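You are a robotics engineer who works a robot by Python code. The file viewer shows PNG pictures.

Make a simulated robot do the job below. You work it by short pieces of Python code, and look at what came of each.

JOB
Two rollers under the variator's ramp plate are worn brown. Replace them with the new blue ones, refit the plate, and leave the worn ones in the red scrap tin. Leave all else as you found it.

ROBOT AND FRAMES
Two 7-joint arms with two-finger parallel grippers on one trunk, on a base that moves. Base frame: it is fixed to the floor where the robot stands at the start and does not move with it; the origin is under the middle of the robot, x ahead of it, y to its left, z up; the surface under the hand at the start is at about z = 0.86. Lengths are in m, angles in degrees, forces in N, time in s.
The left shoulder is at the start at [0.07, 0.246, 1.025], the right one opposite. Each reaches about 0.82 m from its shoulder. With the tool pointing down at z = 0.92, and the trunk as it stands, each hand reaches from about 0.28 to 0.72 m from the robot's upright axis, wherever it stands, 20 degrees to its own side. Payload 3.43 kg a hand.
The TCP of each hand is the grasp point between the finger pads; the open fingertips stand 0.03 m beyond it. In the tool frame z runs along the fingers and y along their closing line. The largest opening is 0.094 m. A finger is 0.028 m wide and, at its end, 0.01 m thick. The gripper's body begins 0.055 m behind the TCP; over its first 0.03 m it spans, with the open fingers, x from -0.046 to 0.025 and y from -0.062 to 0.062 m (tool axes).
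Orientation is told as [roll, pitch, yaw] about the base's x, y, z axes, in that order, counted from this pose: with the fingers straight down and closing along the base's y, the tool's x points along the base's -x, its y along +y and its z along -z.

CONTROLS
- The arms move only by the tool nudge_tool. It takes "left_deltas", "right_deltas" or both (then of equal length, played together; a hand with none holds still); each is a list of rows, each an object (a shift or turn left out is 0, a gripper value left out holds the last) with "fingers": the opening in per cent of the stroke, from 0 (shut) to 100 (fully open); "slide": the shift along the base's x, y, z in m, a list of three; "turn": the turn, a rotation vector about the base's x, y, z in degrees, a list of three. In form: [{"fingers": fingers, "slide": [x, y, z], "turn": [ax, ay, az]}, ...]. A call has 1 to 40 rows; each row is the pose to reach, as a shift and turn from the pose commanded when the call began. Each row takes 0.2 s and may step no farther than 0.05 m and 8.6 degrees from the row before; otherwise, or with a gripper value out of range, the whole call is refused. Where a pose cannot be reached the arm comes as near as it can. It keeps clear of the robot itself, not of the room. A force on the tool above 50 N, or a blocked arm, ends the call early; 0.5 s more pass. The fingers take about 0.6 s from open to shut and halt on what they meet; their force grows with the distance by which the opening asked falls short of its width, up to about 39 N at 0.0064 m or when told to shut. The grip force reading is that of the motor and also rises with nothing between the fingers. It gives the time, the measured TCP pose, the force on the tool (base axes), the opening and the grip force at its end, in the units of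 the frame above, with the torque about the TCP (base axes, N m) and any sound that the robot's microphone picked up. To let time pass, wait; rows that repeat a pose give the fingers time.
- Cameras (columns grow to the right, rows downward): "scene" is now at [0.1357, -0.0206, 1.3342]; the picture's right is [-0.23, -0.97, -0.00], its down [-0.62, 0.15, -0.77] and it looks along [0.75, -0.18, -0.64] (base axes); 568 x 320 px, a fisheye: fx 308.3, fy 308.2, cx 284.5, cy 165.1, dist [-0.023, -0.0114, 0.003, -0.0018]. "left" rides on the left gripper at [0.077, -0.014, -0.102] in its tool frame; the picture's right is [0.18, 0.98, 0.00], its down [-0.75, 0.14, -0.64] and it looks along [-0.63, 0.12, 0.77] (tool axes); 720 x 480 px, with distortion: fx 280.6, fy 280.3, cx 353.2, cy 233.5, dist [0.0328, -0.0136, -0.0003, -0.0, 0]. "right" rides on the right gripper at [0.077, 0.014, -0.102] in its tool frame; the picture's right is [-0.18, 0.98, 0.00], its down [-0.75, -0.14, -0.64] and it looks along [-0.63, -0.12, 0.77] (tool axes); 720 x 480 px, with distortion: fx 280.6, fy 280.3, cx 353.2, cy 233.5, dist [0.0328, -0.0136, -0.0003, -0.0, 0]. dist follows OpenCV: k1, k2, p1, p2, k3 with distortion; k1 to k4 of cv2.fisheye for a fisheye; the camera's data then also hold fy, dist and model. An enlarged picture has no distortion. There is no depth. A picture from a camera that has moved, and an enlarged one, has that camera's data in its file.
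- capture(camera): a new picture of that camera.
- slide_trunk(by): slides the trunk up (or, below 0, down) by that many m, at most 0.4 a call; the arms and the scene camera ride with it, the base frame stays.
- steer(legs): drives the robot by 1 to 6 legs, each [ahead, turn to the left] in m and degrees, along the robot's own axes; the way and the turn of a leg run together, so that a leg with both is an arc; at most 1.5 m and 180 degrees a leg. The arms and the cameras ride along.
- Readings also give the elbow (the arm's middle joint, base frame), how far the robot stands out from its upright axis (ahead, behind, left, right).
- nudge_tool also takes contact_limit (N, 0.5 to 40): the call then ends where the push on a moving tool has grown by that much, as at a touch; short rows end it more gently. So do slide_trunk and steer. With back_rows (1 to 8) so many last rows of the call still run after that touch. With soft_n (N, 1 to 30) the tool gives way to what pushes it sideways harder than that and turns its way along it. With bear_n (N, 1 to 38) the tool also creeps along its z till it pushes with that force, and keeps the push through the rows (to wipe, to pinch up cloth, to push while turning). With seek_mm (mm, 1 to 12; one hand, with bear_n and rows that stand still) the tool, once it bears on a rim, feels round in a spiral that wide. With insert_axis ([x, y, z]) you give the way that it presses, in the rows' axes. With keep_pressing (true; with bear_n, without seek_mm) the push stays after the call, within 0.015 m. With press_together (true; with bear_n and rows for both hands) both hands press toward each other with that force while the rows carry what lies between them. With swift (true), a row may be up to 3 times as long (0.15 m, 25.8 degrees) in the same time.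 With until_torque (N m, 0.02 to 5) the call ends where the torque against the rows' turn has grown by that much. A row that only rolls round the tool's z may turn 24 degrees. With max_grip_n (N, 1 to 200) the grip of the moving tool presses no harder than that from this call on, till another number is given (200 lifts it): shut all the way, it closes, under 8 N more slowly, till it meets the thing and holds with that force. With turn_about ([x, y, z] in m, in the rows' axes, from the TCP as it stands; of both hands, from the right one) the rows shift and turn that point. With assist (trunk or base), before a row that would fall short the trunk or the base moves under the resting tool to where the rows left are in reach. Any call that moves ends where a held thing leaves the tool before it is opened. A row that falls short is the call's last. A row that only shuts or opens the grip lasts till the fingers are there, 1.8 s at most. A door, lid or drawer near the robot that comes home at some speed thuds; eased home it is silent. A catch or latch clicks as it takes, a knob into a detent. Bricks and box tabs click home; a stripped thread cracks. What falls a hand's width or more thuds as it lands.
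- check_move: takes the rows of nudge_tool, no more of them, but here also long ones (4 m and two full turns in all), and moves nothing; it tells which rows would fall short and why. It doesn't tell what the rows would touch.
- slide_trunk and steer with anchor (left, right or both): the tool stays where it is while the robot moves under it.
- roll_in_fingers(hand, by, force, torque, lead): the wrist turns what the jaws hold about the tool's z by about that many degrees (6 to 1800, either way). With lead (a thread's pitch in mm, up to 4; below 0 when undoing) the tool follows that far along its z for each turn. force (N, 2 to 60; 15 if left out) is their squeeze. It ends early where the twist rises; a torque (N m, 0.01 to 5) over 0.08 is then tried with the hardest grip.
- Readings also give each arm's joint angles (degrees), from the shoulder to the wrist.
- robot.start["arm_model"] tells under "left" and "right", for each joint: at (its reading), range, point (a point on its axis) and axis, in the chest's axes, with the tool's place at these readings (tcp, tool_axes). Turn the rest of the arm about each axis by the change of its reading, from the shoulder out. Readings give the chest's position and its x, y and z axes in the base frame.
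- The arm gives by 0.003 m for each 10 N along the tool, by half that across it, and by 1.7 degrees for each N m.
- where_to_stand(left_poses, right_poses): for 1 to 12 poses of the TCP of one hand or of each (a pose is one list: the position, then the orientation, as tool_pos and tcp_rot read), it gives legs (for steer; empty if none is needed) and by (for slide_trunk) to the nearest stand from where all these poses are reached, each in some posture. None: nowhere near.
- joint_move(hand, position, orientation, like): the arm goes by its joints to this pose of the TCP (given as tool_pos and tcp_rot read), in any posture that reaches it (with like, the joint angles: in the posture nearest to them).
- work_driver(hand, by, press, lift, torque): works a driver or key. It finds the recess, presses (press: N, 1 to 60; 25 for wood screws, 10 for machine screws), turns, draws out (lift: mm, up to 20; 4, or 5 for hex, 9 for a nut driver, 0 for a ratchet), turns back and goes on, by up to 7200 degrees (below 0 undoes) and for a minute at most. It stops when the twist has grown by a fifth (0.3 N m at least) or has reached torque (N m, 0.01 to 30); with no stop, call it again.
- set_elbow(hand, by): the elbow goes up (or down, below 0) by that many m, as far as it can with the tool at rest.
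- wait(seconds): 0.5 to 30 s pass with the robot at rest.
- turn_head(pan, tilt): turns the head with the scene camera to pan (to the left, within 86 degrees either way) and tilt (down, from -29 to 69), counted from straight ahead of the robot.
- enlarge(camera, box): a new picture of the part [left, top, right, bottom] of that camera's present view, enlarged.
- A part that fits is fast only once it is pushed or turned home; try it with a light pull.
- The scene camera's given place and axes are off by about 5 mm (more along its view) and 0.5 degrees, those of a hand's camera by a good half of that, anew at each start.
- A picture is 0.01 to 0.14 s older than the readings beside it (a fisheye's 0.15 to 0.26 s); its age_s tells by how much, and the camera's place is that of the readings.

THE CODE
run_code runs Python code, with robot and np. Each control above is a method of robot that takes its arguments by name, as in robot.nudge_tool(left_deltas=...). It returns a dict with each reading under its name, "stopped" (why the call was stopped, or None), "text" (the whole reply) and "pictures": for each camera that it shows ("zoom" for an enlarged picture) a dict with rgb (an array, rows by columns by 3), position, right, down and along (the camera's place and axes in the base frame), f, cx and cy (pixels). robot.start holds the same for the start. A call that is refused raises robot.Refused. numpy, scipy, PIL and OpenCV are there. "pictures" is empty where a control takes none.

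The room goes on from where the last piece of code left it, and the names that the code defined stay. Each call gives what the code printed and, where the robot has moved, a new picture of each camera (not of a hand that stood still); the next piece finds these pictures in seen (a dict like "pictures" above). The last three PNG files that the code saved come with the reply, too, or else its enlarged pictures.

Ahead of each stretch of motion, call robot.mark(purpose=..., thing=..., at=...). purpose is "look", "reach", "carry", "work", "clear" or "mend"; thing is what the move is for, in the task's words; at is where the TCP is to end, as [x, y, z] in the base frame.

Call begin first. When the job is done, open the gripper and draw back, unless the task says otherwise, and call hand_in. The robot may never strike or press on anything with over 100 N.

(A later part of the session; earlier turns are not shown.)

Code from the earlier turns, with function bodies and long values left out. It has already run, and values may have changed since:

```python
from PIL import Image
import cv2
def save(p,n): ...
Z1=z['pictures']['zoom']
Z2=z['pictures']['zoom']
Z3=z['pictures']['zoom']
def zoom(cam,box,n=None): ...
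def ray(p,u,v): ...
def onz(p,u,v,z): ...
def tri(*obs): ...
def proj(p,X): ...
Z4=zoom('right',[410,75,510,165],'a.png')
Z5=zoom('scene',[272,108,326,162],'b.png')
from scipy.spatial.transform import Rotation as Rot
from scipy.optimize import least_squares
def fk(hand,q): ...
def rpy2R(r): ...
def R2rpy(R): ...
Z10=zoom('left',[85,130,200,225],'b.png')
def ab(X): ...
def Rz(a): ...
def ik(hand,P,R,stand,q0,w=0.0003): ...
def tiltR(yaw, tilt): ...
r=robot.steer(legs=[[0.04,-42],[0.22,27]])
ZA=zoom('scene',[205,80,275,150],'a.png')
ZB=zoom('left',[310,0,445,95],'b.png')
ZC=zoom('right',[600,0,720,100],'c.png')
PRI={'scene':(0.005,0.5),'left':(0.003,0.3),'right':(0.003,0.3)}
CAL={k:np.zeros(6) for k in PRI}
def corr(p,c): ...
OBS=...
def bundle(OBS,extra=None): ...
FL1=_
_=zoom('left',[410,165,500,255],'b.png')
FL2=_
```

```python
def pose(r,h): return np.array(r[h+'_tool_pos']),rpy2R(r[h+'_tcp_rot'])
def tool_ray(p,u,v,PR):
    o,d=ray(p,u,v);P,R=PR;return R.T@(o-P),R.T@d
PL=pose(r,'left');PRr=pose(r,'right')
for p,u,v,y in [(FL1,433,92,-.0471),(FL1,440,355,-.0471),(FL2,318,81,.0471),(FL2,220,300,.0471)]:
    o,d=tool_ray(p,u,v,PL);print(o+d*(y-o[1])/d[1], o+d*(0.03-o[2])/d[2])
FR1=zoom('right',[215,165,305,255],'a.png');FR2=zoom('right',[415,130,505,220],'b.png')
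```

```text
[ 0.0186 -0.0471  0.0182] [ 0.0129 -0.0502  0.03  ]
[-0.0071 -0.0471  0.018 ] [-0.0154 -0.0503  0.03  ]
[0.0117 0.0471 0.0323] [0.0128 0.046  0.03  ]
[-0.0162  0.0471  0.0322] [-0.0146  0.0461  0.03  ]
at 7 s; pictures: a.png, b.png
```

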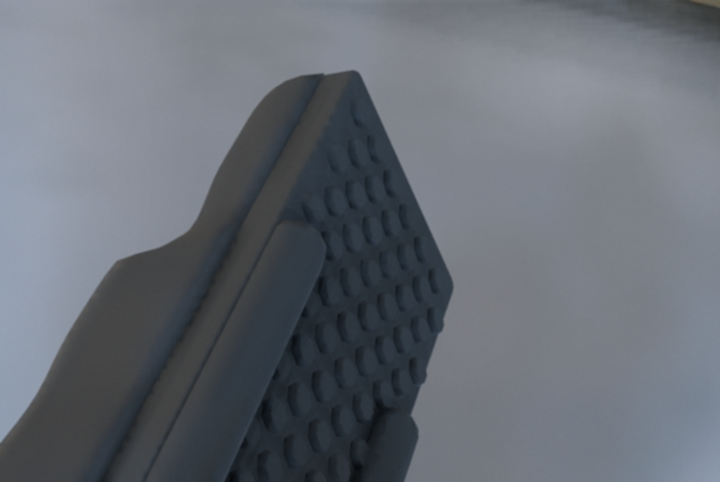

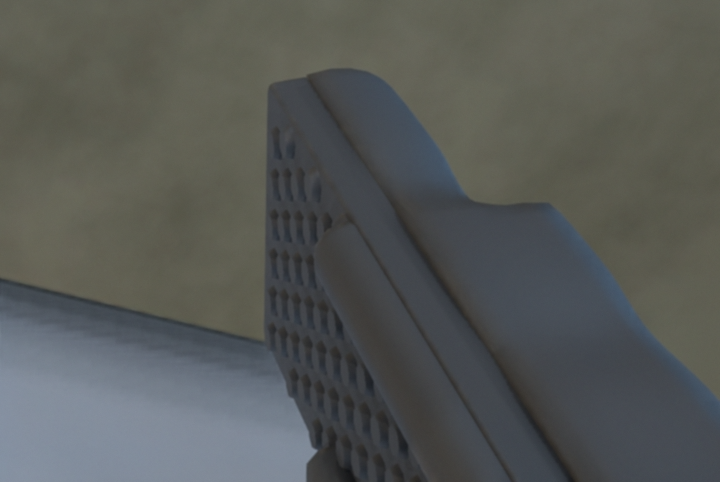

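```python
FOBS=[('left',FL1,433,92,PL,(1,-1)),('left',FL1,440,355,PL,(-1,-1)),('left',FL2,318,81,PL,(1,1)),('left',FL2,220,300,PL,(-1,1)),
('right',FR1,357,70,PRr,(1,-1)),('right',FR1,454,287,PRr,(-1,-1)),('right',FR2,269,84,PRr,(1,1)),('right',FR2,265,343,PRr,(-1,1))]
for c,p,u,v,PR,s in FOBS[4:]:
    o,d=tool_ray(p,u,v,PR);print(o+d*(0.03-o[2])/d[2])
def fing(cal,X):
    res=[]
    for c,p,u,v,(P,R),s in FOBS:
        o,d=ray(corr(p,cal[c]),u,v);w=P+R@np.array([0.014*s[0],0.0479*s[1],0.03])-o
        res+=list(np.cross(d,w)/0.0005)
    return res
PT=bundle(OBS,fing)
def cp(cam,p): return corr(p,CAL[cam])
def circ(c,rad,z,n=90,a0=0,a1=360):
    t=np.radians(np.linspace(a0,a1,n));return np.c_[c[0]+rad*np.cos(t),c[1]+rad*np.sin(t),np.full(n,z)]
def overlay(p,curves,name,scale=2,gam=0.8):
    im=(255*(p['rgb']/255.)**gam).astype(np.uint8);im=cv2.resize(im,None,fx=scale,fy=scale,interpolation=cv2.INTER_CUBIC)
    cols=[(255,0,0),(0,255,0),(255,255,0),(255,0,255),(0,255,255),(255,128,0),(255,255,255)]
    for i,cv in enumerate(curves):
        uv=(proj(p,cv)+0.5)*scale-0.5
        for u,v in uv:
            if abs(u)<1e4 and abs(v)<1e4: cv2.circle(im,(int(round(u)),int(round(v))),1,cols[i%7],-1)
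    Image.fromarray(im).save(name)
C=PT['post'].copy()
cs=[circ(C,0.009,C[2]),circ(C,0.016,C[2]-0.014),circ(C,0.016,C[2]-0.024),circ(C,0.045,C[2]-0.024),circ(C,0.051,C[2]-0.033)]
overlay(cp('scene',ZA),cs,'a.png');overlay(cp('scene',Z5),cs,'b.png');overlay(cp('left',Z10),cs,'c.png')
```

```text
[ 0.015  -0.0459  0.03  ]
[-0.0122 -0.0459  0.03  ]
[0.0152 0.0485 0.03  ]
[-0.0128  0.0486  0.03  ]
scene [-0.0031  0.0033 -0.001   0.0996 -0.4323 -0.1126]
left [ 0.0019 -0.0007  0.0006  0.0258  0.0926 -0.0383]
right [-0.002   0.0015 -0.0014 -0.0422  0.3469  0.0613]
post [ 0.7432 -0.1912  0.9477] [0.0011 0.0009 0.0013]
ribin [ 0.7361 -0.2301  0.9346] [0.0011 0.0009 0.0015]
ribout [ 0.7345 -0.2405  0.9338] [0.0011 0.0009 0.0014]
boltR [ 0.7391 -0.2704  0.8709] [0.0013 0.001  0.0018]
boltL [ 0.7477 -0.1116  0.8713] [0.0013 0.0013 0.0016]
boltF [ 0.6664 -0.2086  0.8704] [0.0014 0.0012 0.0018]
r1 [ 0.5794 -0.2159  0.8767] [0.0015 0.0009 0.0025]
r2 [ 0.5466 -0.2544  0.8772] [0.0014 0.0008 0.0027]
cost 8.309596925254787 129
at 7 s; pictures: a.png, b.png, c.png
```

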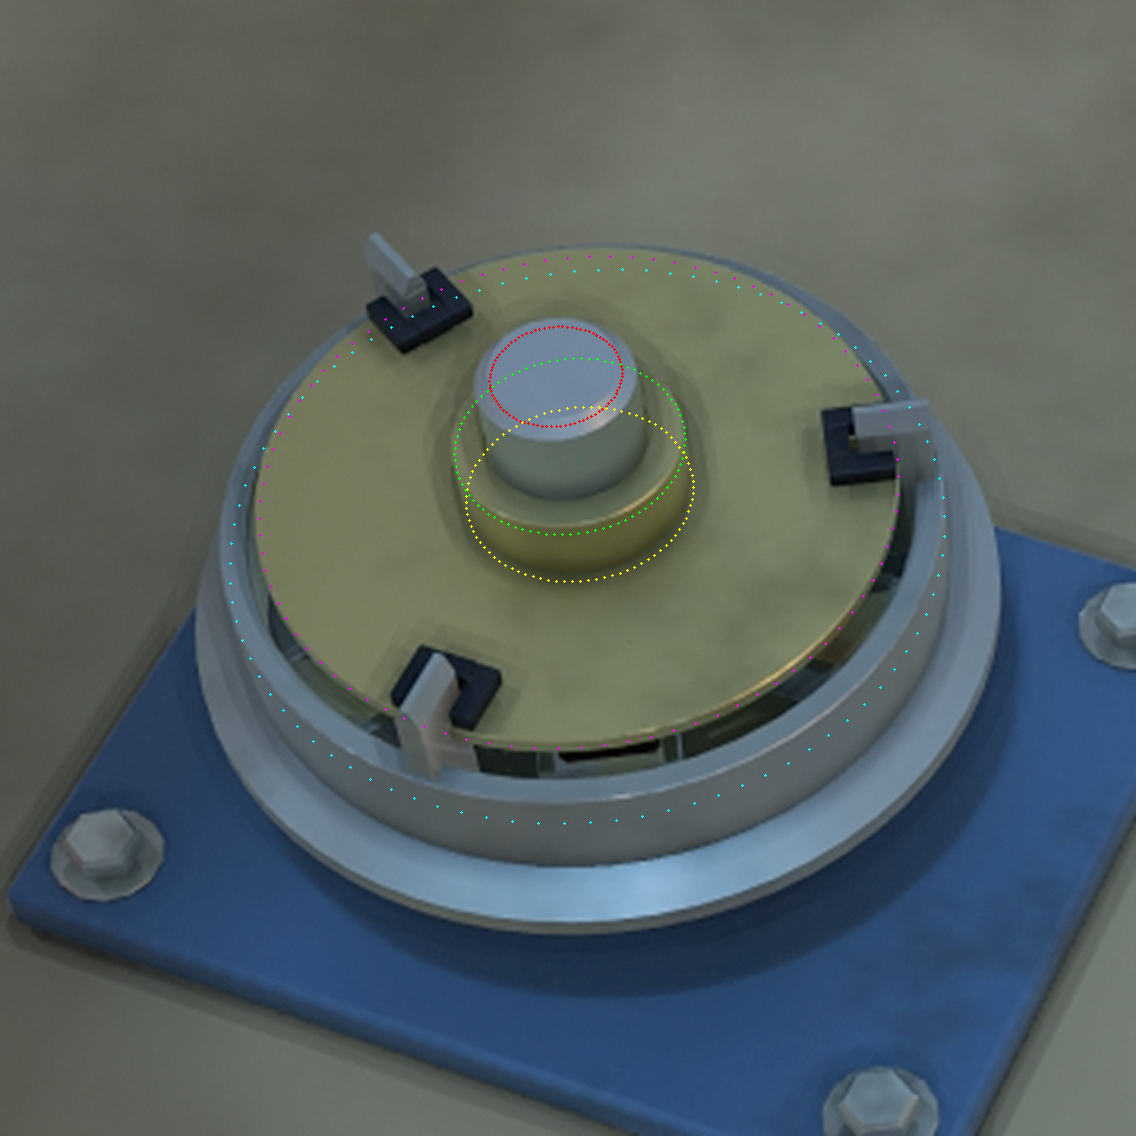

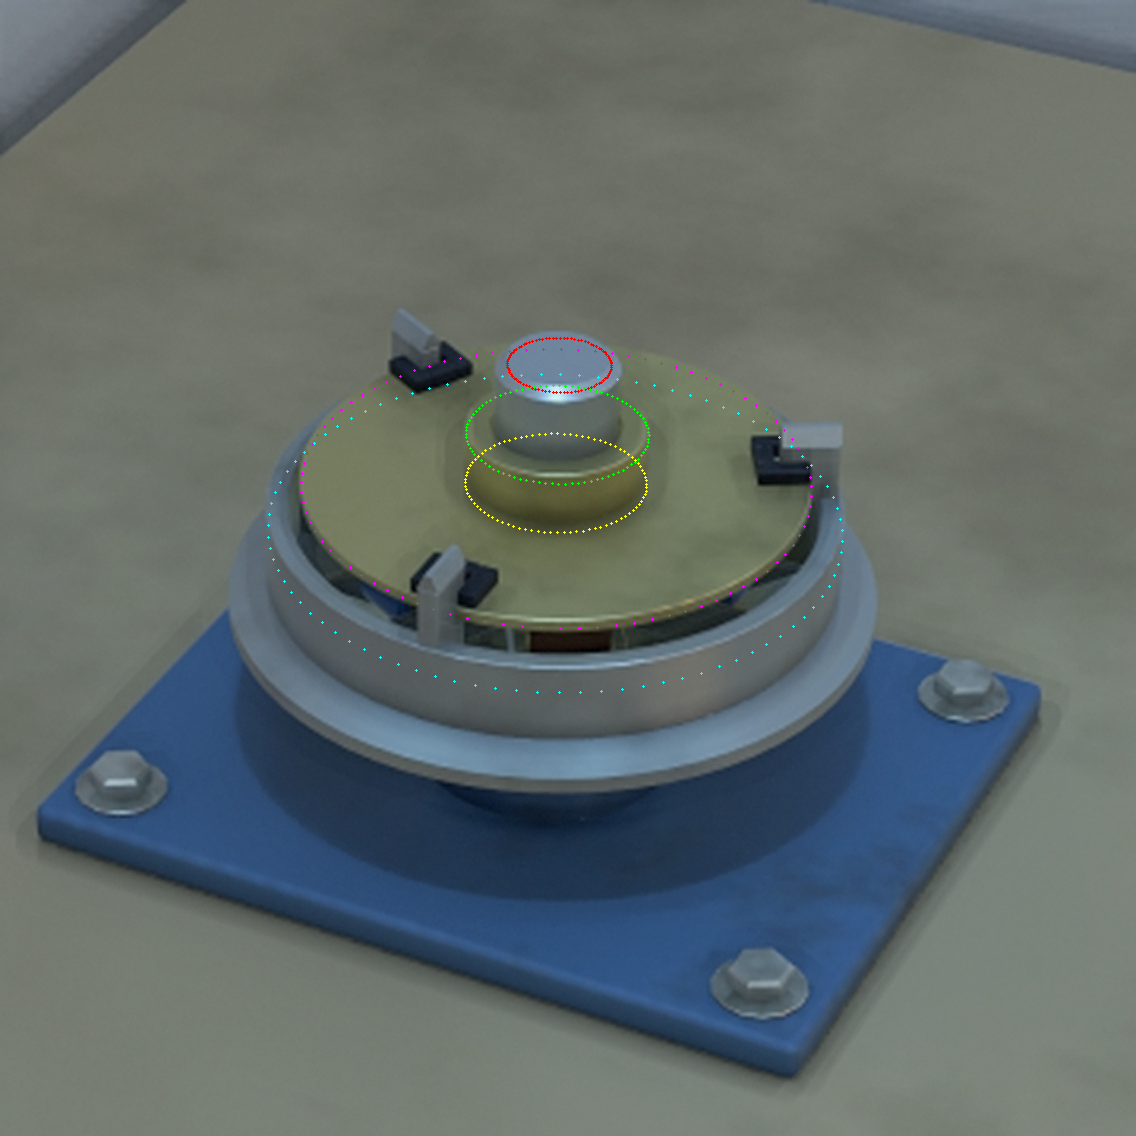

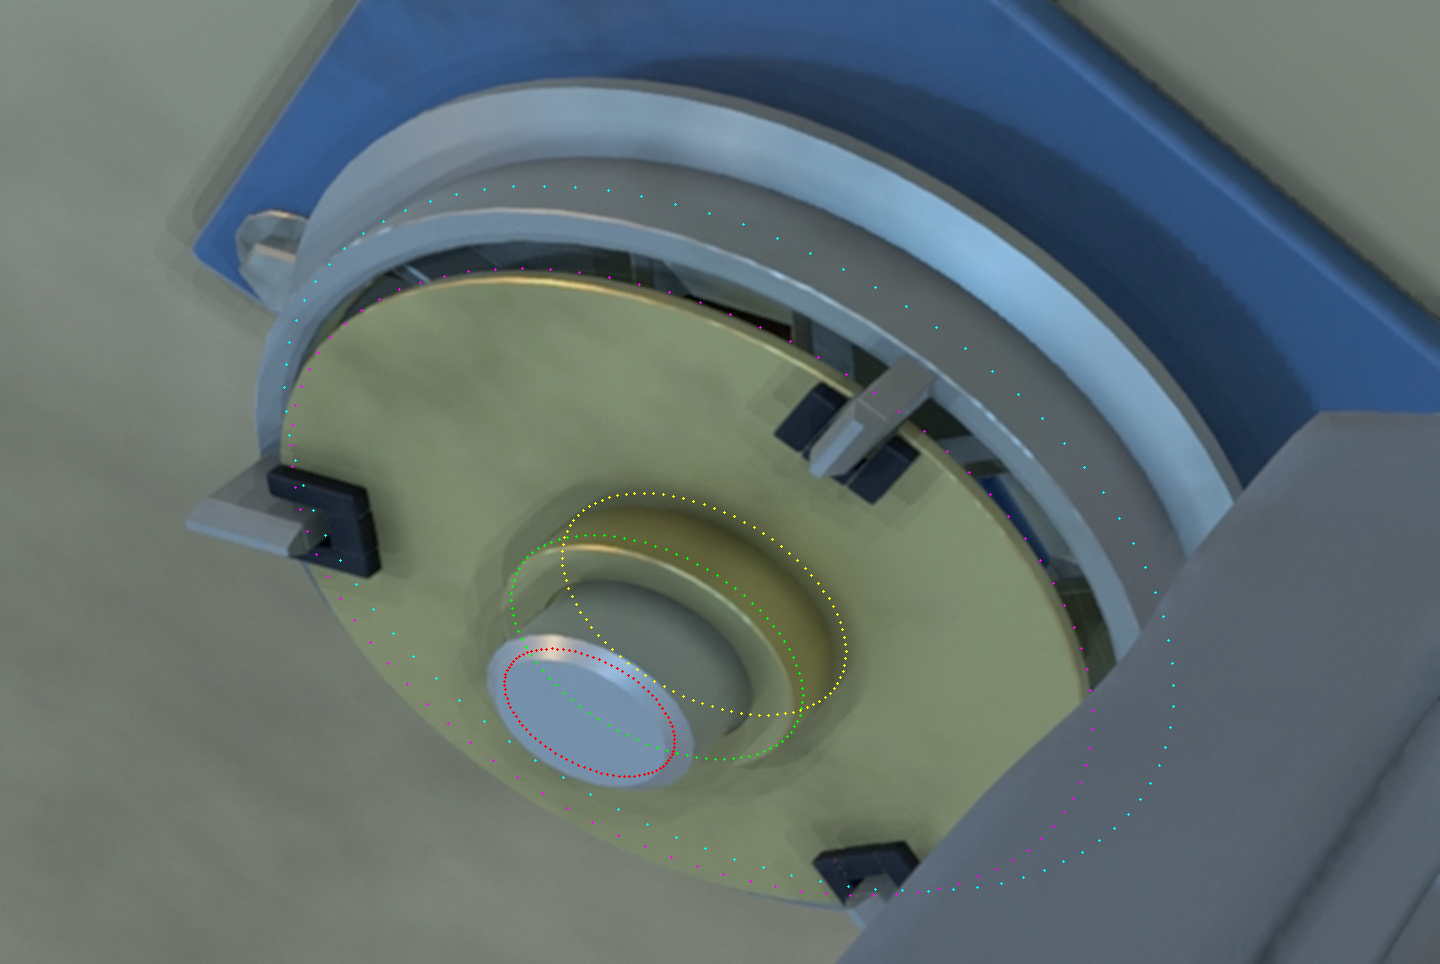

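```python
from scipy.spatial.transform import Slerp
last=r
CMD={h:pose(r,h) for h in ('left','right')}
def stand(): x,y,h=last['robot x, y, heading'];c=last['chest position'];return (c[0],c[1],h,c[2])
def path(hand,wps,step=0.03,astep=6.5,smooth=True,start=None):
    """wps: list of (P,R,fingers or None). returns list of (P,R,f) along a rounded path"""
    P0,R0=start if start else CMD[hand]
    Ps=[np.array(P0,float)]+[np.array(w[0],float) for w in wps];Rs=[R0]
    for w in wps: Rs.append(Rs[-1] if w[1] is None else w[1])
    fs=[last[hand+'_width']/0.094*100]
    for w in wps: fs.append(fs[-1] if w[2] is None else w[2])
    T=[0]
    for i in range(len(wps)):
        st=wps[i][3] if len(wps[i])>3 else step
        T.append(T[-1]+max(np.linalg.norm(Ps[i+1]-Ps[i])/st,np.degrees(Rot.from_matrix(Rs[i+1]@Rs[i].T).magnitude())/astep,0.5))
    return dict(T=np.array(T),Ps=np.array(Ps),Rs=Rs,fs=np.array(fs),usef=any(w[2] is not None for w in wps),hand=hand,P0=P0,R0=R0,firstf=next((i for i,w in enumerate(wps) if w[2] is not None),None))
def sample(pa,n=None):
    T=pa['T'];n=n or int(np.ceil(T[-1]));out=[];sl=Slerp(T,Rot.from_matrix(np.array(pa['Rs'])))
    for k in range(1,n+1):
        t=min(T[-1]*k/n,T[-1]);P=np.array([np.interp(t,T,pa['Ps'][:,j]) for j in range(3)])
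        f=float(np.clip(np.interp(t,T,pa['fs']),0,100)) if pa['usef'] and t>T[pa['firstf']] else None
        out.append((P,sl([t]).as_matrix()[0],f))
    return out
def rows(hand,S):
    P0,R0=CMD[hand];o=[]
    for P,R,f in S:
        d={'slide':[float(x) for x in P-P0],'turn':[float(x) for x in Rot.from_matrix(R@R0.T).as_rotvec(degrees=True)]}
        if f is not None: d['fingers']=round(f,2)
        o.append(d)
    return o
def simq(hand,S,q=None,verbose=True):
    q=np.array(last[hand+'_joint angles']) if q is None else q;mx=-1;me=0
    for P,R,f in S:
        q,e,pts=ik(hand,P,R,stand(),q);mx=max(mx,ab(pts[3])[1]);me=max(me,e)
    if verbose: print(hand,'q',q.round(),'elbow',ab(pts[3]),pts[3][2].round(3),'max b',mx,'err',round(me,4))
    return q
def brief(r,hs=('left','right')):
    print('t',r['time'],'stopped',r['stopped'],'chest z',r['chest position'][2])
    for h in hs: print(h,r[h+'_tool_pos'],r[h+'_tcp_rot'],'F',r[h+'_contact_force'],'M',r[h+'_moment'],'w',r[h+'_width'],r[h+'_finger_force'],'q',r[h+'_joint angles'],'elbow',ab(r[h+'_elbow']),r[h+'_elbow'][2])
    for l in r['text'].split('\n'):
        if not any(l.startswith(k) for k in ('left_','right_','time','trunk tr','robot x','stands','chest','head')): print('  >',l)
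def run(S,check=False,**kw):
    global last
    args={h+'_deltas':rows(h,s) for h,s in S.items()}
    if check: print(robot.check_move(**args)['text']);return
    r=robot.nudge_tool(**args,**kw);last=r
    for h,s in S.items():
        CMD[h]=(s[-1][0],s[-1][1]) if not r['stopped'] and not kw.get('bear_n') and not kw.get('soft_n') else pose(r,h)
    brief(r,list(S));return r
def both(pl,pr):
    n=int(np.ceil(max(pl['T'][-1],pr['T'][-1])));return {'left':sample(pl,n),'right':sample(pr,n)}
pl=path('left',[([0.72,-0.07,1.15],tiltR(-12,0),None),([0.65,0.0,1.06],tiltR(-10,0),None)])
pr=path('right',[([0.70,-0.33,1.08],tiltR(12,0),60),([C[0],C[1],1.0],tiltR(20,0),43)])
S=both(pl,pr);print(len(S['left']))
simq('left',S['left']);simq('right',S['right']);run(S,check=True)
print([round(float(np.linalg.norm((a[0]-b[0])[:2])),2) for a,b in zip(S['left'],S['right'])])
```

```text
17
left q [167.  50.  33. 125. -21. -95.  82.] elbow [0.181 0.528] 1.292 max b 0.528 err 0.0
right q [139. -20.  31.  68.  15. -80.  27.] elbow [0.546 0.048] 1.289 max b 0.048 err 0.0
every row is in reach
[0.41, 0.4, 0.38, 0.37, 0.35, 0.34, 0.33, 0.32, 0.3, 0.29, 0.28, 0.26, 0.25, 0.24, 0.23, 0.22, 0.21]
at 7 s; pictures: scene
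```

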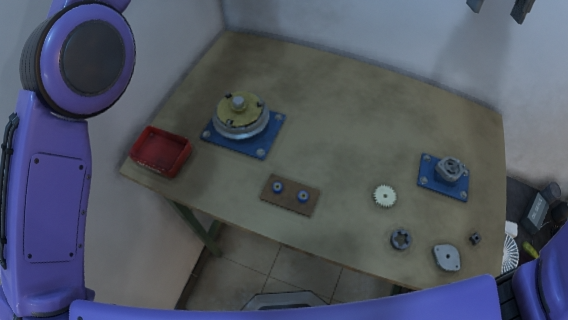

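```python
for W in ([0.70,-0.015,1.0],[0.71,-0.01,1.02],[0.68,-0.02,0.99],[0.72,-0.01,1.05]):
    pl=path('left',[([0.74,-0.06,1.12],tiltR(-12,0),None),(W,tiltR(-10,0),None)]);print(W,ab(W));q=simq('left',sample(pl))
for W,y,t in (([0.713,-0.186,0.945],-10,0),([0.73,-0.03,0.92],-10,0),([0.58,-0.216,0.91],-10,0),([0.58,-0.216,0.9],-10,-45),([0.58,-0.216,0.9],-100,-45),([0.58,-0.216,0.9],-100,45),([0.71,-0.186,0.94],-100,45),([0.71,-0.186,0.94],-100,-45)):
    pl=path('left',[(W,tiltR(y,t),None)],start=(np.array([0.72,-0.01,1.05]),tiltR(-10,0)));print(W,y,t,end=' ');simq('left',sample(pl),q)
```

```text
[0.7, -0.015, 1.0] [0.544 0.441]
left q [166.  19.  13. 119.  -9. -63.  47.] elbow [0.258 0.427] 1.365 max b 0.427 err 0.0
[0.71, -0.01, 1.02] [0.548 0.451]
left q [167.  20.  13. 116.  -7. -68.  47.] elbow [0.251 0.429] 1.366 max b 0.429 err 0.0
[0.68, -0.02, 0.99] [0.532 0.424]
left q [167.  20.  15. 123. -13. -61.  51.] elbow [0.252 0.431] 1.365 max b 0.431 err 0.0
[0.72, -0.01, 1.05] [0.556 0.457]
left q [167.  23.  16. 112.  -7. -76.  52.] elbow [0.243 0.443] 1.36 max b 0.443 err 0.0
[0.713, -0.186, 0.945] -10 0 left q [143.  -0.  30.  98.  -6. -60.  61.] elbow [0.391 0.376] 1.321 max b 0.437 err 0.0
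[0.73, -0.03, 0.92] -10 0 left q [149.  19.  16. 113. -21. -53.  50.] elbow [0.321 0.457] 1.328 max b 0.457 err 0.0
[0.58, -0.216, 0.91] -10 0 left q [152.  -9.  40. 115.  -6. -45.  71.] elbow [0.375 0.313] 1.343 max b 0.435 err 0.0
[0.58, -0.216, 0.9] -10 -45 left q [122.  -3.  37.  87.  26. -95.  69.] elbow [0.455 0.385] 1.239 max b 0.439 err 0.0
[0.58, -0.216, 0.9] -100 -45 left q [ 123.  -20.   51.   87.  -10. -117.   34.] elbow [0.47  0.298] 1.232 max b 0.439 err 0.0
[0.58, -0.216, 0.9] -100 45 left q [124.  36.  44. 131. -68. -12. -11.] elbow [0.338 0.54 ] 1.223 max b 0.54 err 0.0
[0.71, -0.186, 0.94] -100 45 left q [115.  47.  56. 110. -32. -41. -42.] elbow [0.307 0.571] 1.179 max b 0.571 err 0.0
[0.71, -0.186, 0.94] -100 -45 left q [ 125.  -16.   39.   75.  -12. -117.   13.] elbow [0.465 0.322] 1.242 max b 0.44 err 0.0
at 7 s; pictures: none, as the robot has not moved
```

```python
pl=path('left',[([0.745,-0.07,1.12],tiltR(-12,0),60),([0.70,-0.012,1.0],tiltR(-10,0),30)])
pr=path('right',[([0.70,-0.33,1.08],tiltR(12,0),60),([C[0],C[1],0.995],tiltR(20,0),43)])
S=both(pl,pr);run(S,check=True)
robot.mark(purpose='reach',thing='ramp plate',at=[C[0],C[1],0.957])
r=run(S)
ZD=zoom('right',[270,120,450,300],'a.png')
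```

```text
every row is in reach
t 11.6 stopped None chest z 1.1036
left [0.6993, -0.0113, 0.9981] [-0.3, 0.2, -10.2] F [-0.1, 0.1, 0.1] M [0.0, 0.02, -0.03] w 0.0281 0.1 q [167.0, 14.5, 10.3, 119.0, -4.0, -61.1, 41.2] elbow [0.265 0.408] 1.3742
right [0.7449, -0.1904, 0.9945] [0.2, 0.1, 20.1] F [0.6, 0.6, -0.3] M [-0.02, -0.01, -0.02] w 0.0402 0.0 q [134.2, -14.8, 38.7, 67.7, 4.2, -81.3, 32.8] elbow [0.575 0.038] 1.2795
  > left joints allow a turn about the tool's z of: [270.0, -130.0]
  > right joints allow a turn about the tool's z of: [10.0, -270.0]
at 12 s; pictures: scene, right, left, a.png
```

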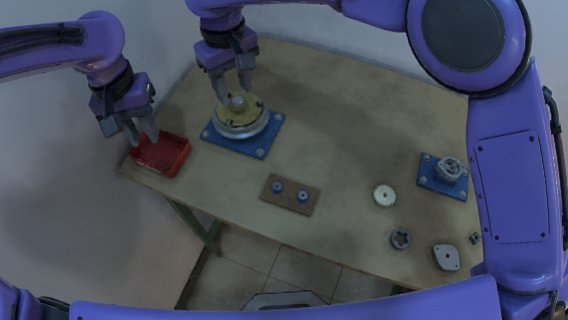

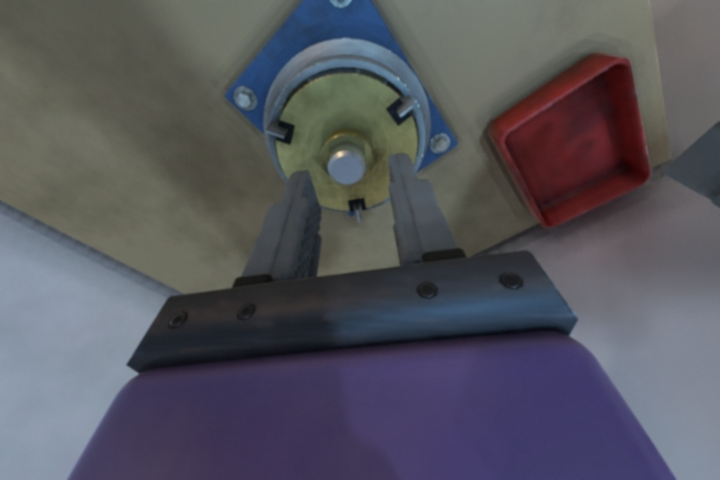

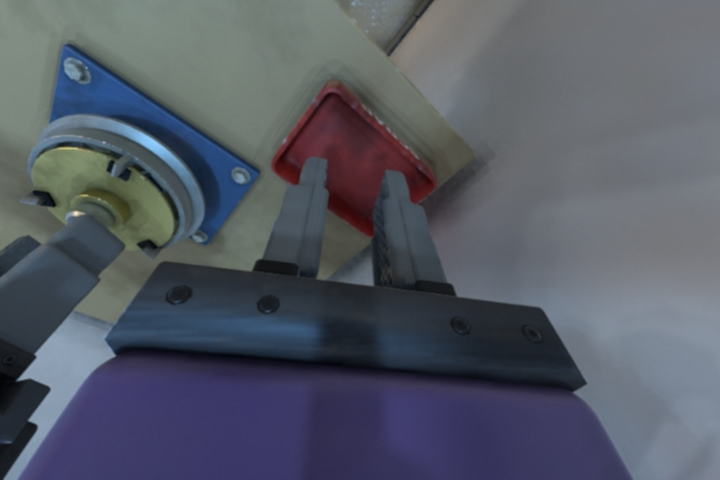

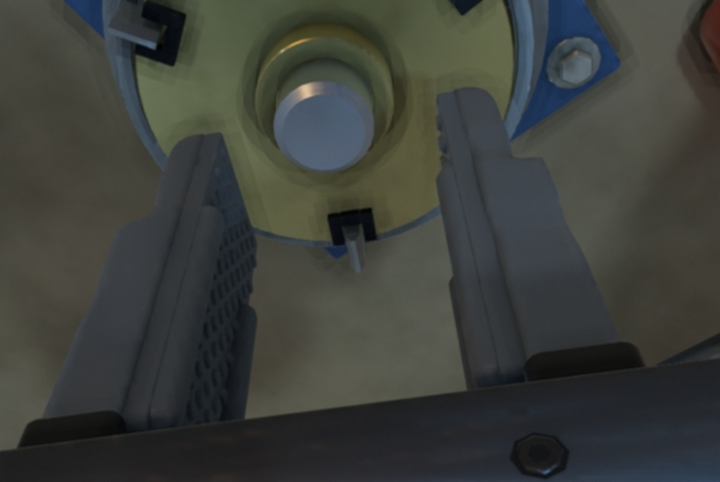

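```python
CMD={h:pose(last,h) for h in ('left','right')}
ZE=zoom('right',[220,0,470,230],'a.png');ZF=zoom('left',[10,35,270,260],'b.png')
cs=[circ(C,0.009,C[2]),circ(C,0.016,C[2]-0.0125),circ(C,0.016,C[2]-0.0225),circ(C,0.0453,C[2]-0.0225),circ(C,0.0515,C[2]-0.028)]
overlay(cp('right',ZD),cs,'c.png',scale=1.5)
```

```text
at 12 s; pictures: a.png, b.png, c.png
```

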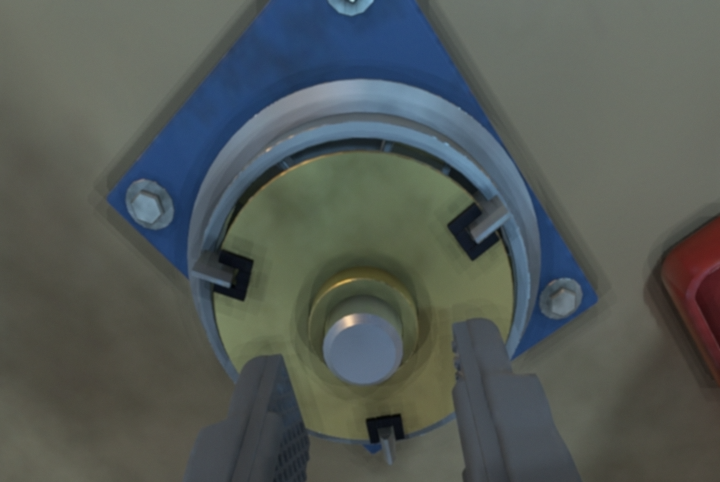

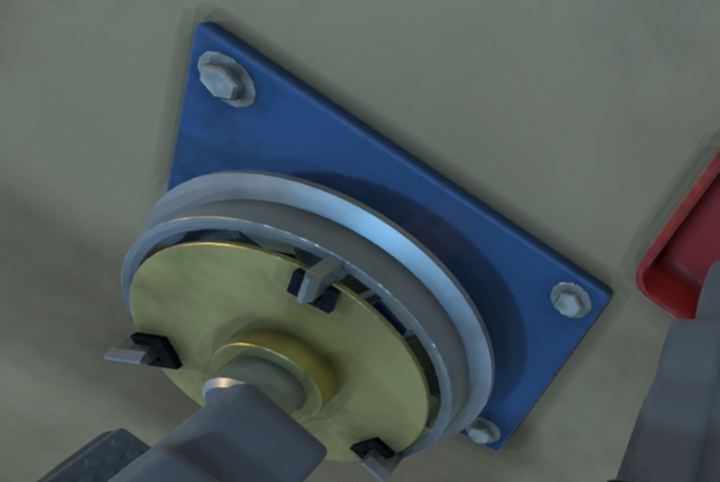

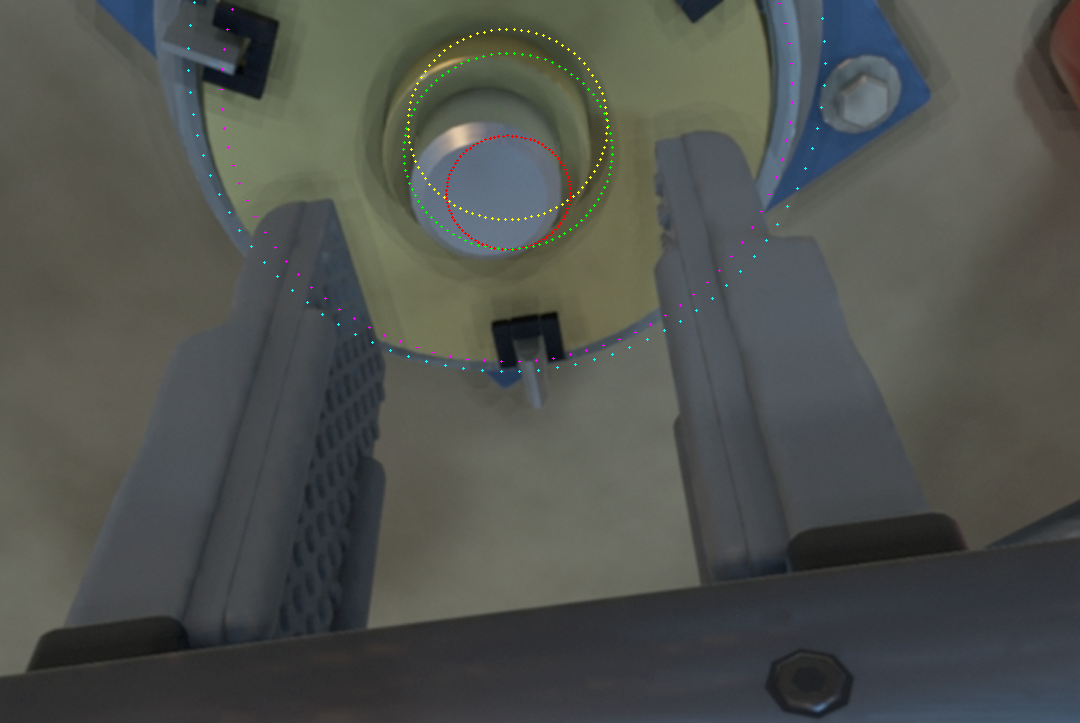

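```python
PRn=pose(last,'right');PLn=pose(last,'left')
for nm,p in (('raw',ZD),('cal',cp('right',ZD))):
    print(nm,'post',onz(p,324,131,C[2]))
    for u,v in ((220,133),(437,95)):
        o,d=tool_ray(p,u,v,PRn);print('  tip',o+d*(0.03-o[2])/d[2])
print(PRn[1].T@(ZD['position']-PRn[0]), PRr[1].T@(FR1['position']-PRr[0]), PRn[1].T@ZD['along'], PRr[1].T@FR1['along'])
print(PLn[1].T@(ZF['position']-PLn[0]), PL[1].T@(FL1['position']-PL[0]))
for n,(u,v) in dict(boltR=(146,206),boltL=(563,300)).items(): print(n,onz(cp('right',ZE),u,v,0.871),PT[n])
for n,(u,v) in dict(boltF=(217,78),boltL=(568,304)).items(): print(n,onz(cp('left',ZF),u,v,0.871),PT[n])
overlay(cp('left',ZF),cs,'a.png',scale=1.5)
ZG=zoom('scene',[190,50,290,150]);
tips=[PRn[0]+PRn[1]@np.array([sx*0.014,sy*0.021,0.03]) for sx in (-1,1) for sy in (-1,1)]
overlay(cp('scene',ZG),cs+[np.array(tips)],'b.png',scale=2)
```

```text
raw post [ 0.7426 -0.1935  0.9477]
  tip [ 0.0148 -0.0199  0.03  ]
  tip [0.0148 0.0217 0.03  ]
cal post [ 0.7441 -0.1943  0.9477]
  tip [ 0.0137 -0.0216  0.03  ]
  tip [0.0137 0.0206 0.03  ]
[ 0.0768  0.0153 -0.1017] [ 0.0774  0.0155 -0.1026] [-0.6302 -0.1174  0.7676] [-0.6305 -0.1157  0.7674]
[ 0.0754 -0.0145 -0.1024] [ 0.0756 -0.0155 -0.1012]
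boltR [ 0.7391 -0.2735  0.871 ] [ 0.7391 -0.2704  0.8709]
boltL [ 0.7474 -0.115   0.871 ] [ 0.7477 -0.1116  0.8713]
boltF [ 0.6648 -0.2084  0.871 ] [ 0.6664 -0.2086  0.8704]
boltL [ 0.7477 -0.1123  0.871 ] [ 0.7477 -0.1116  0.8713]
at 12 s; pictures: a.png, b.png
```

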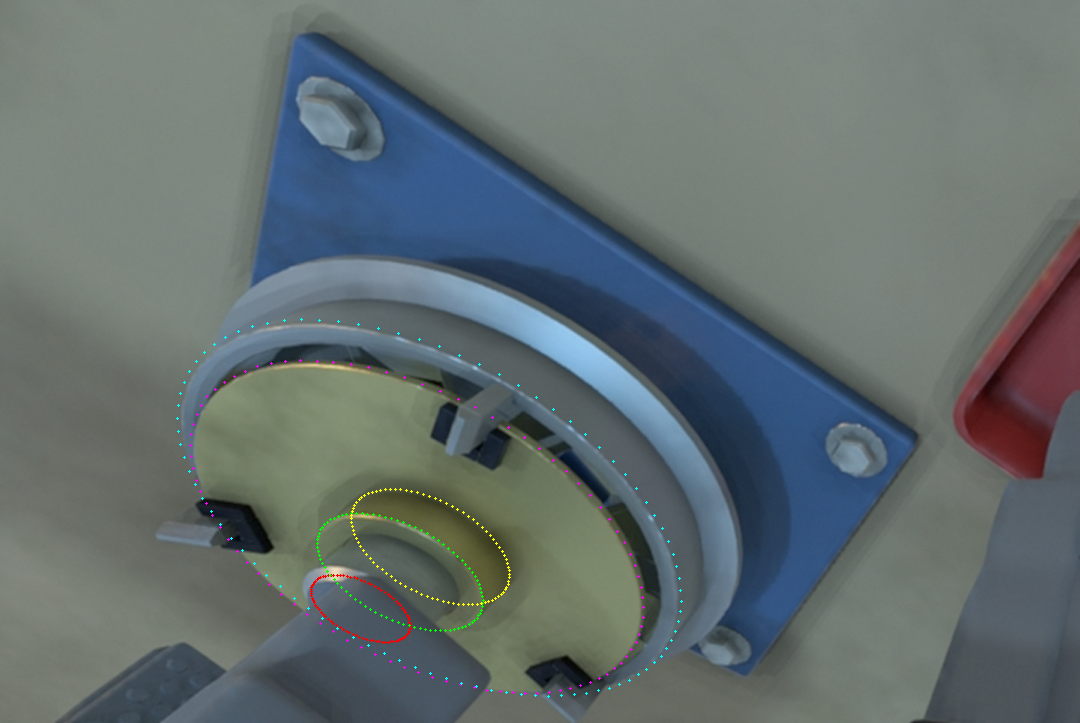

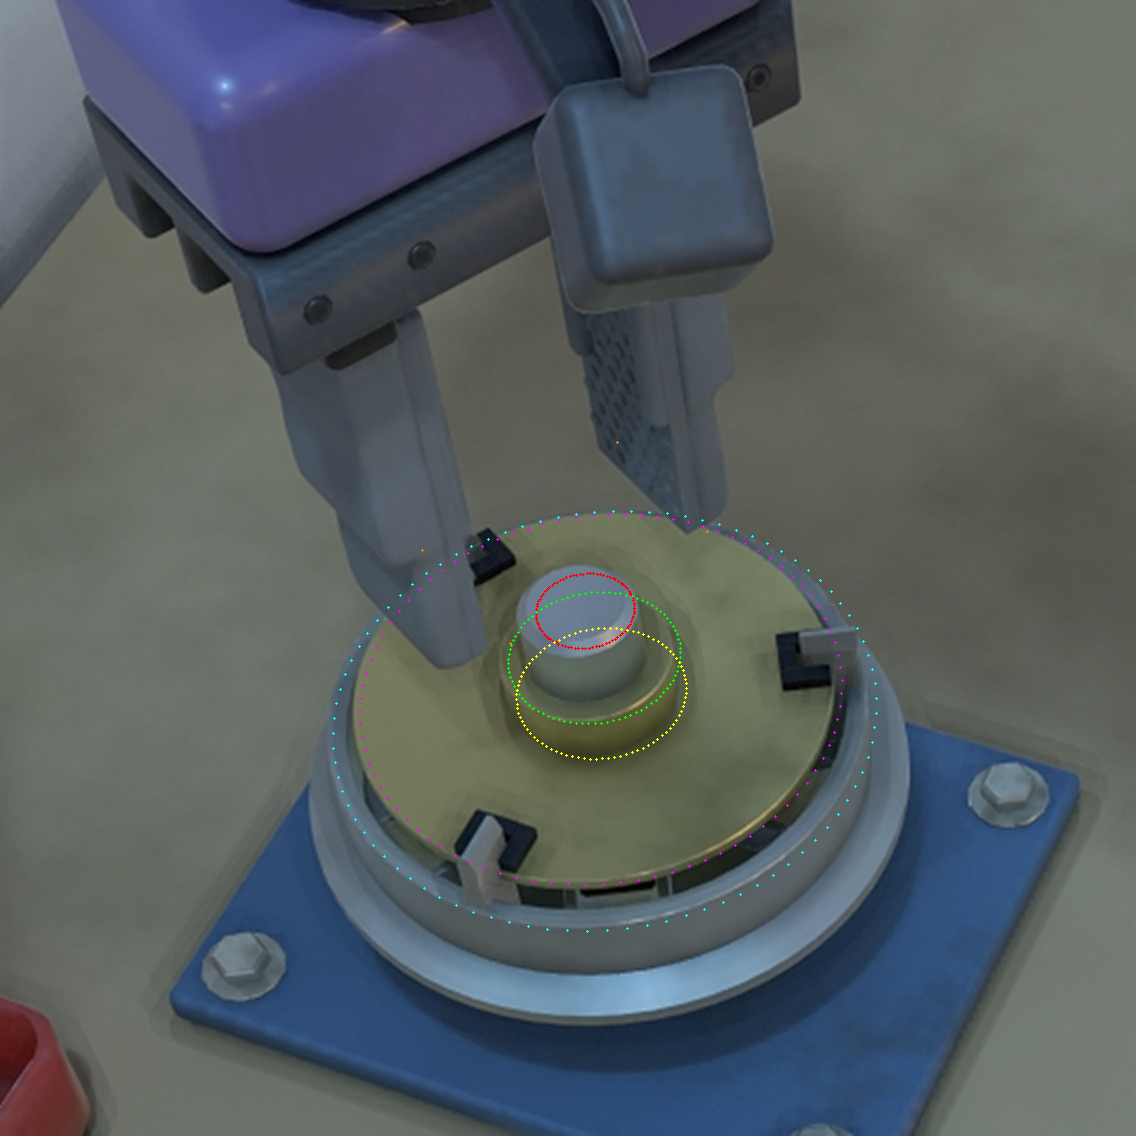

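```python
def go(hand,wps,step=0.03,astep=6.5,extra=None,**kw):
    S=sample(path(hand,wps,step=step,astep=astep))
    if extra: S+= [(S[-1][0],S[-1][1],f) for f in extra]
    return run({hand:S},**kw)
def grip(hand,f,n=3,**kw):
    P,R=CMD[hand];return run({hand:[(P,R,f)]*n},**kw)
RH=tiltR(20,0)
robot.mark(purpose='reach',thing='ramp plate',at=[0.7439,-0.1938,0.957])
r=go('right',[([0.7439,-0.1938,0.975],RH,None),([0.7439,-0.1938,0.957],RH,None)],step=0.01,contact_limit=6)
if not r['stopped']: r=grip('right',0)
ZD=zoom('right',[260,90,460,270],'a.png');ZG=zoom('scene',[200,70,280,150],'b.png')
```

```text
t 13.7 stopped None chest z 1.1045
right [0.7436, -0.1928, 0.957] [-0.4, -0.1, 20.3] F [-0.9, -0.1, -0.1] M [0.01, 0.0, 0.02] w 0.0402 0.1 q [130.6, -13.9, 39.4, 70.2, -2.7, -76.1, 33.6] elbow [0.583 0.036] 1.2656
  > right joints allow a turn about the tool's z of: [20.0, -270.0]
t 14.6 stopped None chest z 1.1045
right [0.7437, -0.1926, 0.9572] [-0.2, -0.1, 20.3] F [-0.3, -0.1, 0.5] M [0.08, -0.01, 0.06] w 0.0309 38.9 q [130.5, -13.9, 39.4, 70.1, -2.6, -76.1, 33.5] elbow [0.583 0.036] 1.2656
  > right joints allow a turn about the tool's z of: [20.0, -270.0]
at 15 s; pictures: scene, right, a.png, b.png
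```

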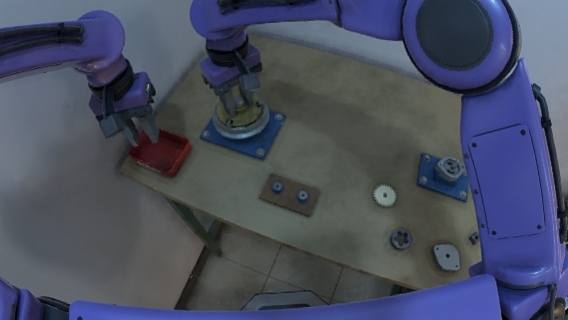

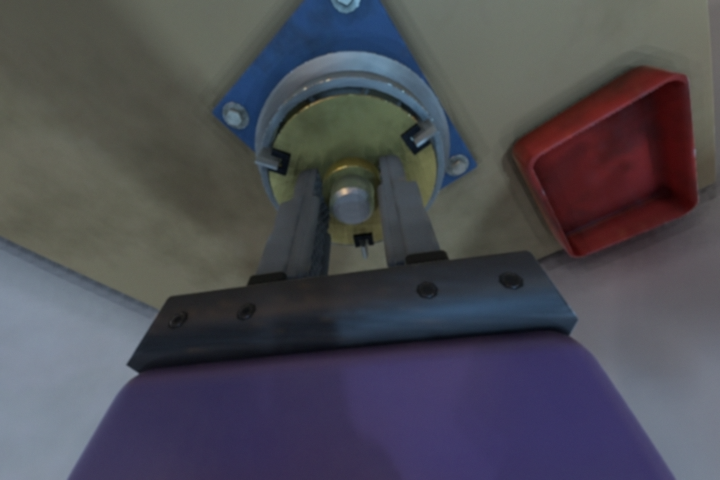

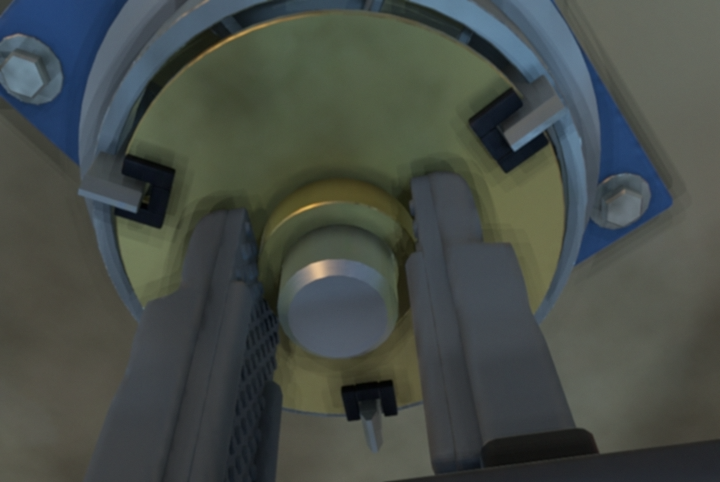

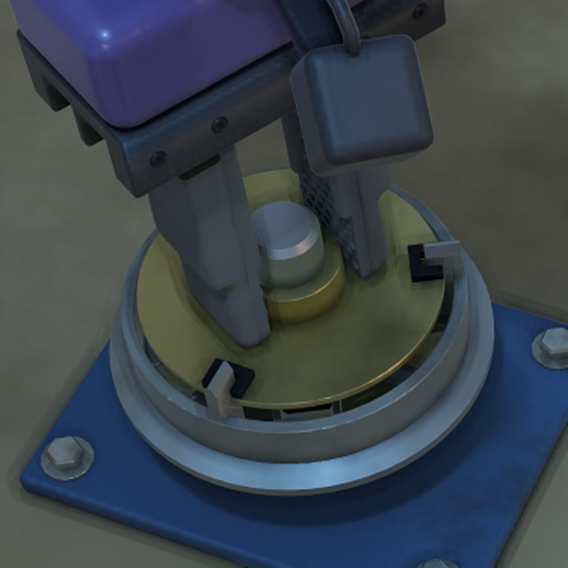

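```python
REF_plate=ZD;SEAT=pose(last,'right');SEAT_CMD=CMD['right'];SEAT_q=last['right_joint angles'];REF_scene=ZG
robot.mark(purpose='carry',thing='ramp plate',at=[0.70,-0.52,1.04])
r=go('right',[([0.7439,-0.1938,1.005],RH,None)],step=0.008,contact_limit=12)
UP=pose(last,'right');UP_CMD=CMD['right']
ZD=zoom('right',[260,90,460,270],'a.png');REF_up=ZD;ZG=zoom('scene',[200,60,280,140],'b.png');REF_up_s=ZG
robot.capture(camera='left');ZF=zoom('left',[0,70,230,290],'c.png');REF_up_l=ZF
```

```text
t 17.0 stopped None chest z 1.1045
right [0.7431, -0.1915, 1.0045] [-0.4, 0.0, 20.2] F [-0.6, -0.1, -1.2] M [-0.01, 0.02, 0.0] w 0.0309 39.9 q [134.3, -13.0, 41.2, 67.9, 1.5, -83.3, 35.2] elbow [0.576 0.032] 1.2811
  > right joints allow a turn about the tool's z of: [20.0, -270.0]
at 17 s; pictures: scene, right, a.png, b.png, c.png
```

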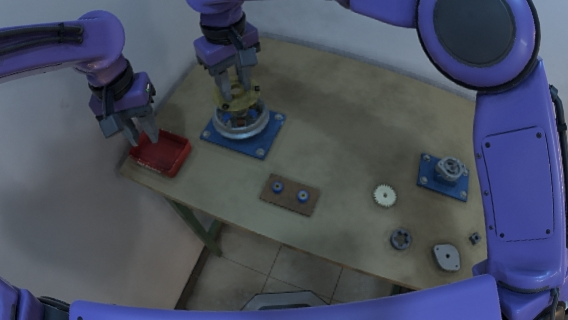

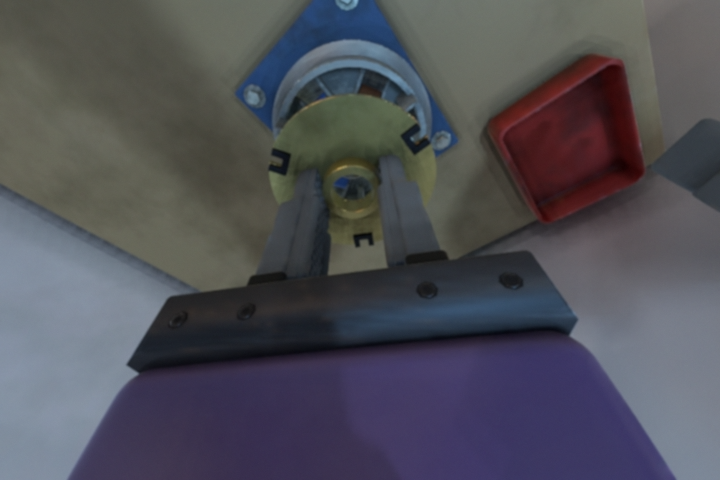

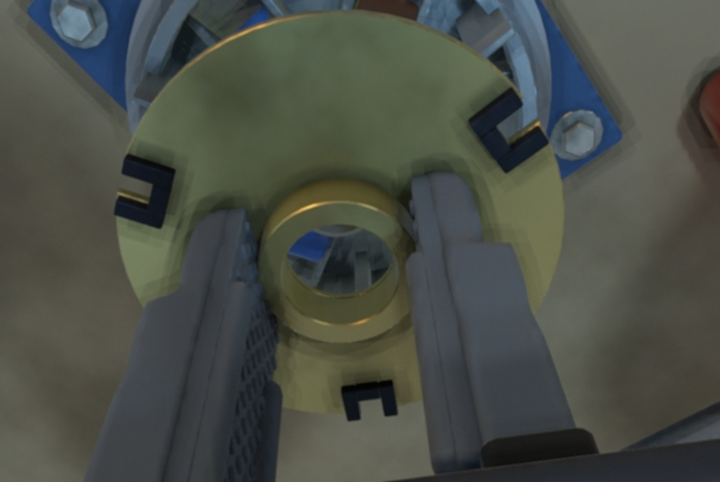

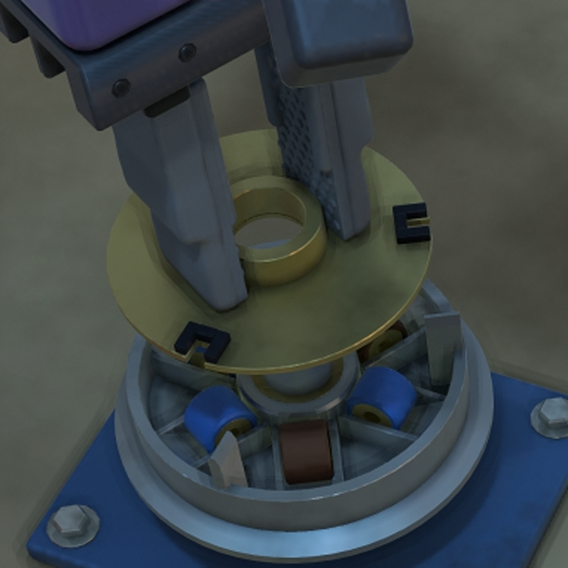

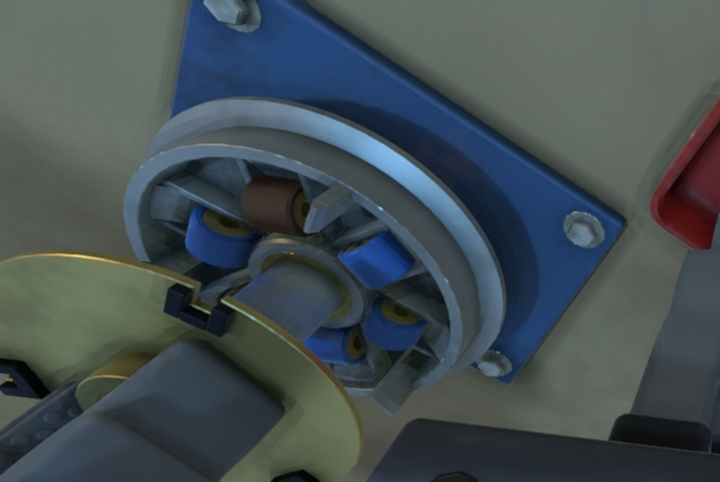

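```python
S=sample(path('right',[([0.738,-0.24,1.025],RH,None),([0.70,-0.50,1.03],RH,None)]));run({'right':S},check=True);simq('right',S)
r=run({'right':S})
VS=zoom('scene',[212,85,270,143],'a.png');VL=zoom('left',[15,100,215,265],'b.png')
```

```text
every row is in reach
right q [144.  24.  25.  86. -11. -84.  12.] elbow [ 0.626 -0.157] 1.308 max b 0.011 err 0.0
t 18.8 stopped stopped in row 8 (right hand): the held thing left the tool; the commanded pose is now the measured one chest z 1.1041
right [0.7224, -0.3443, 1.0269] [-0.5, 0.1, 20.2] F [0.3, -0.3, 0.0] M [-0.03, 0.02, -0.02] w 0.0 27.3 q [141.9, 7.3, 34.1, 84.1, -4.9, -80.7, 23.6] elbow [ 0.604 -0.071] 1.3166
  > right joints allow a turn about the tool's z of: [130.0, -260.0]
  > heard: thud
  > stopped in row 8 (right hand): the held thing left the tool; the commanded pose is now the measured one
at 19 s; pictures: scene, right, a.png, b.png
```

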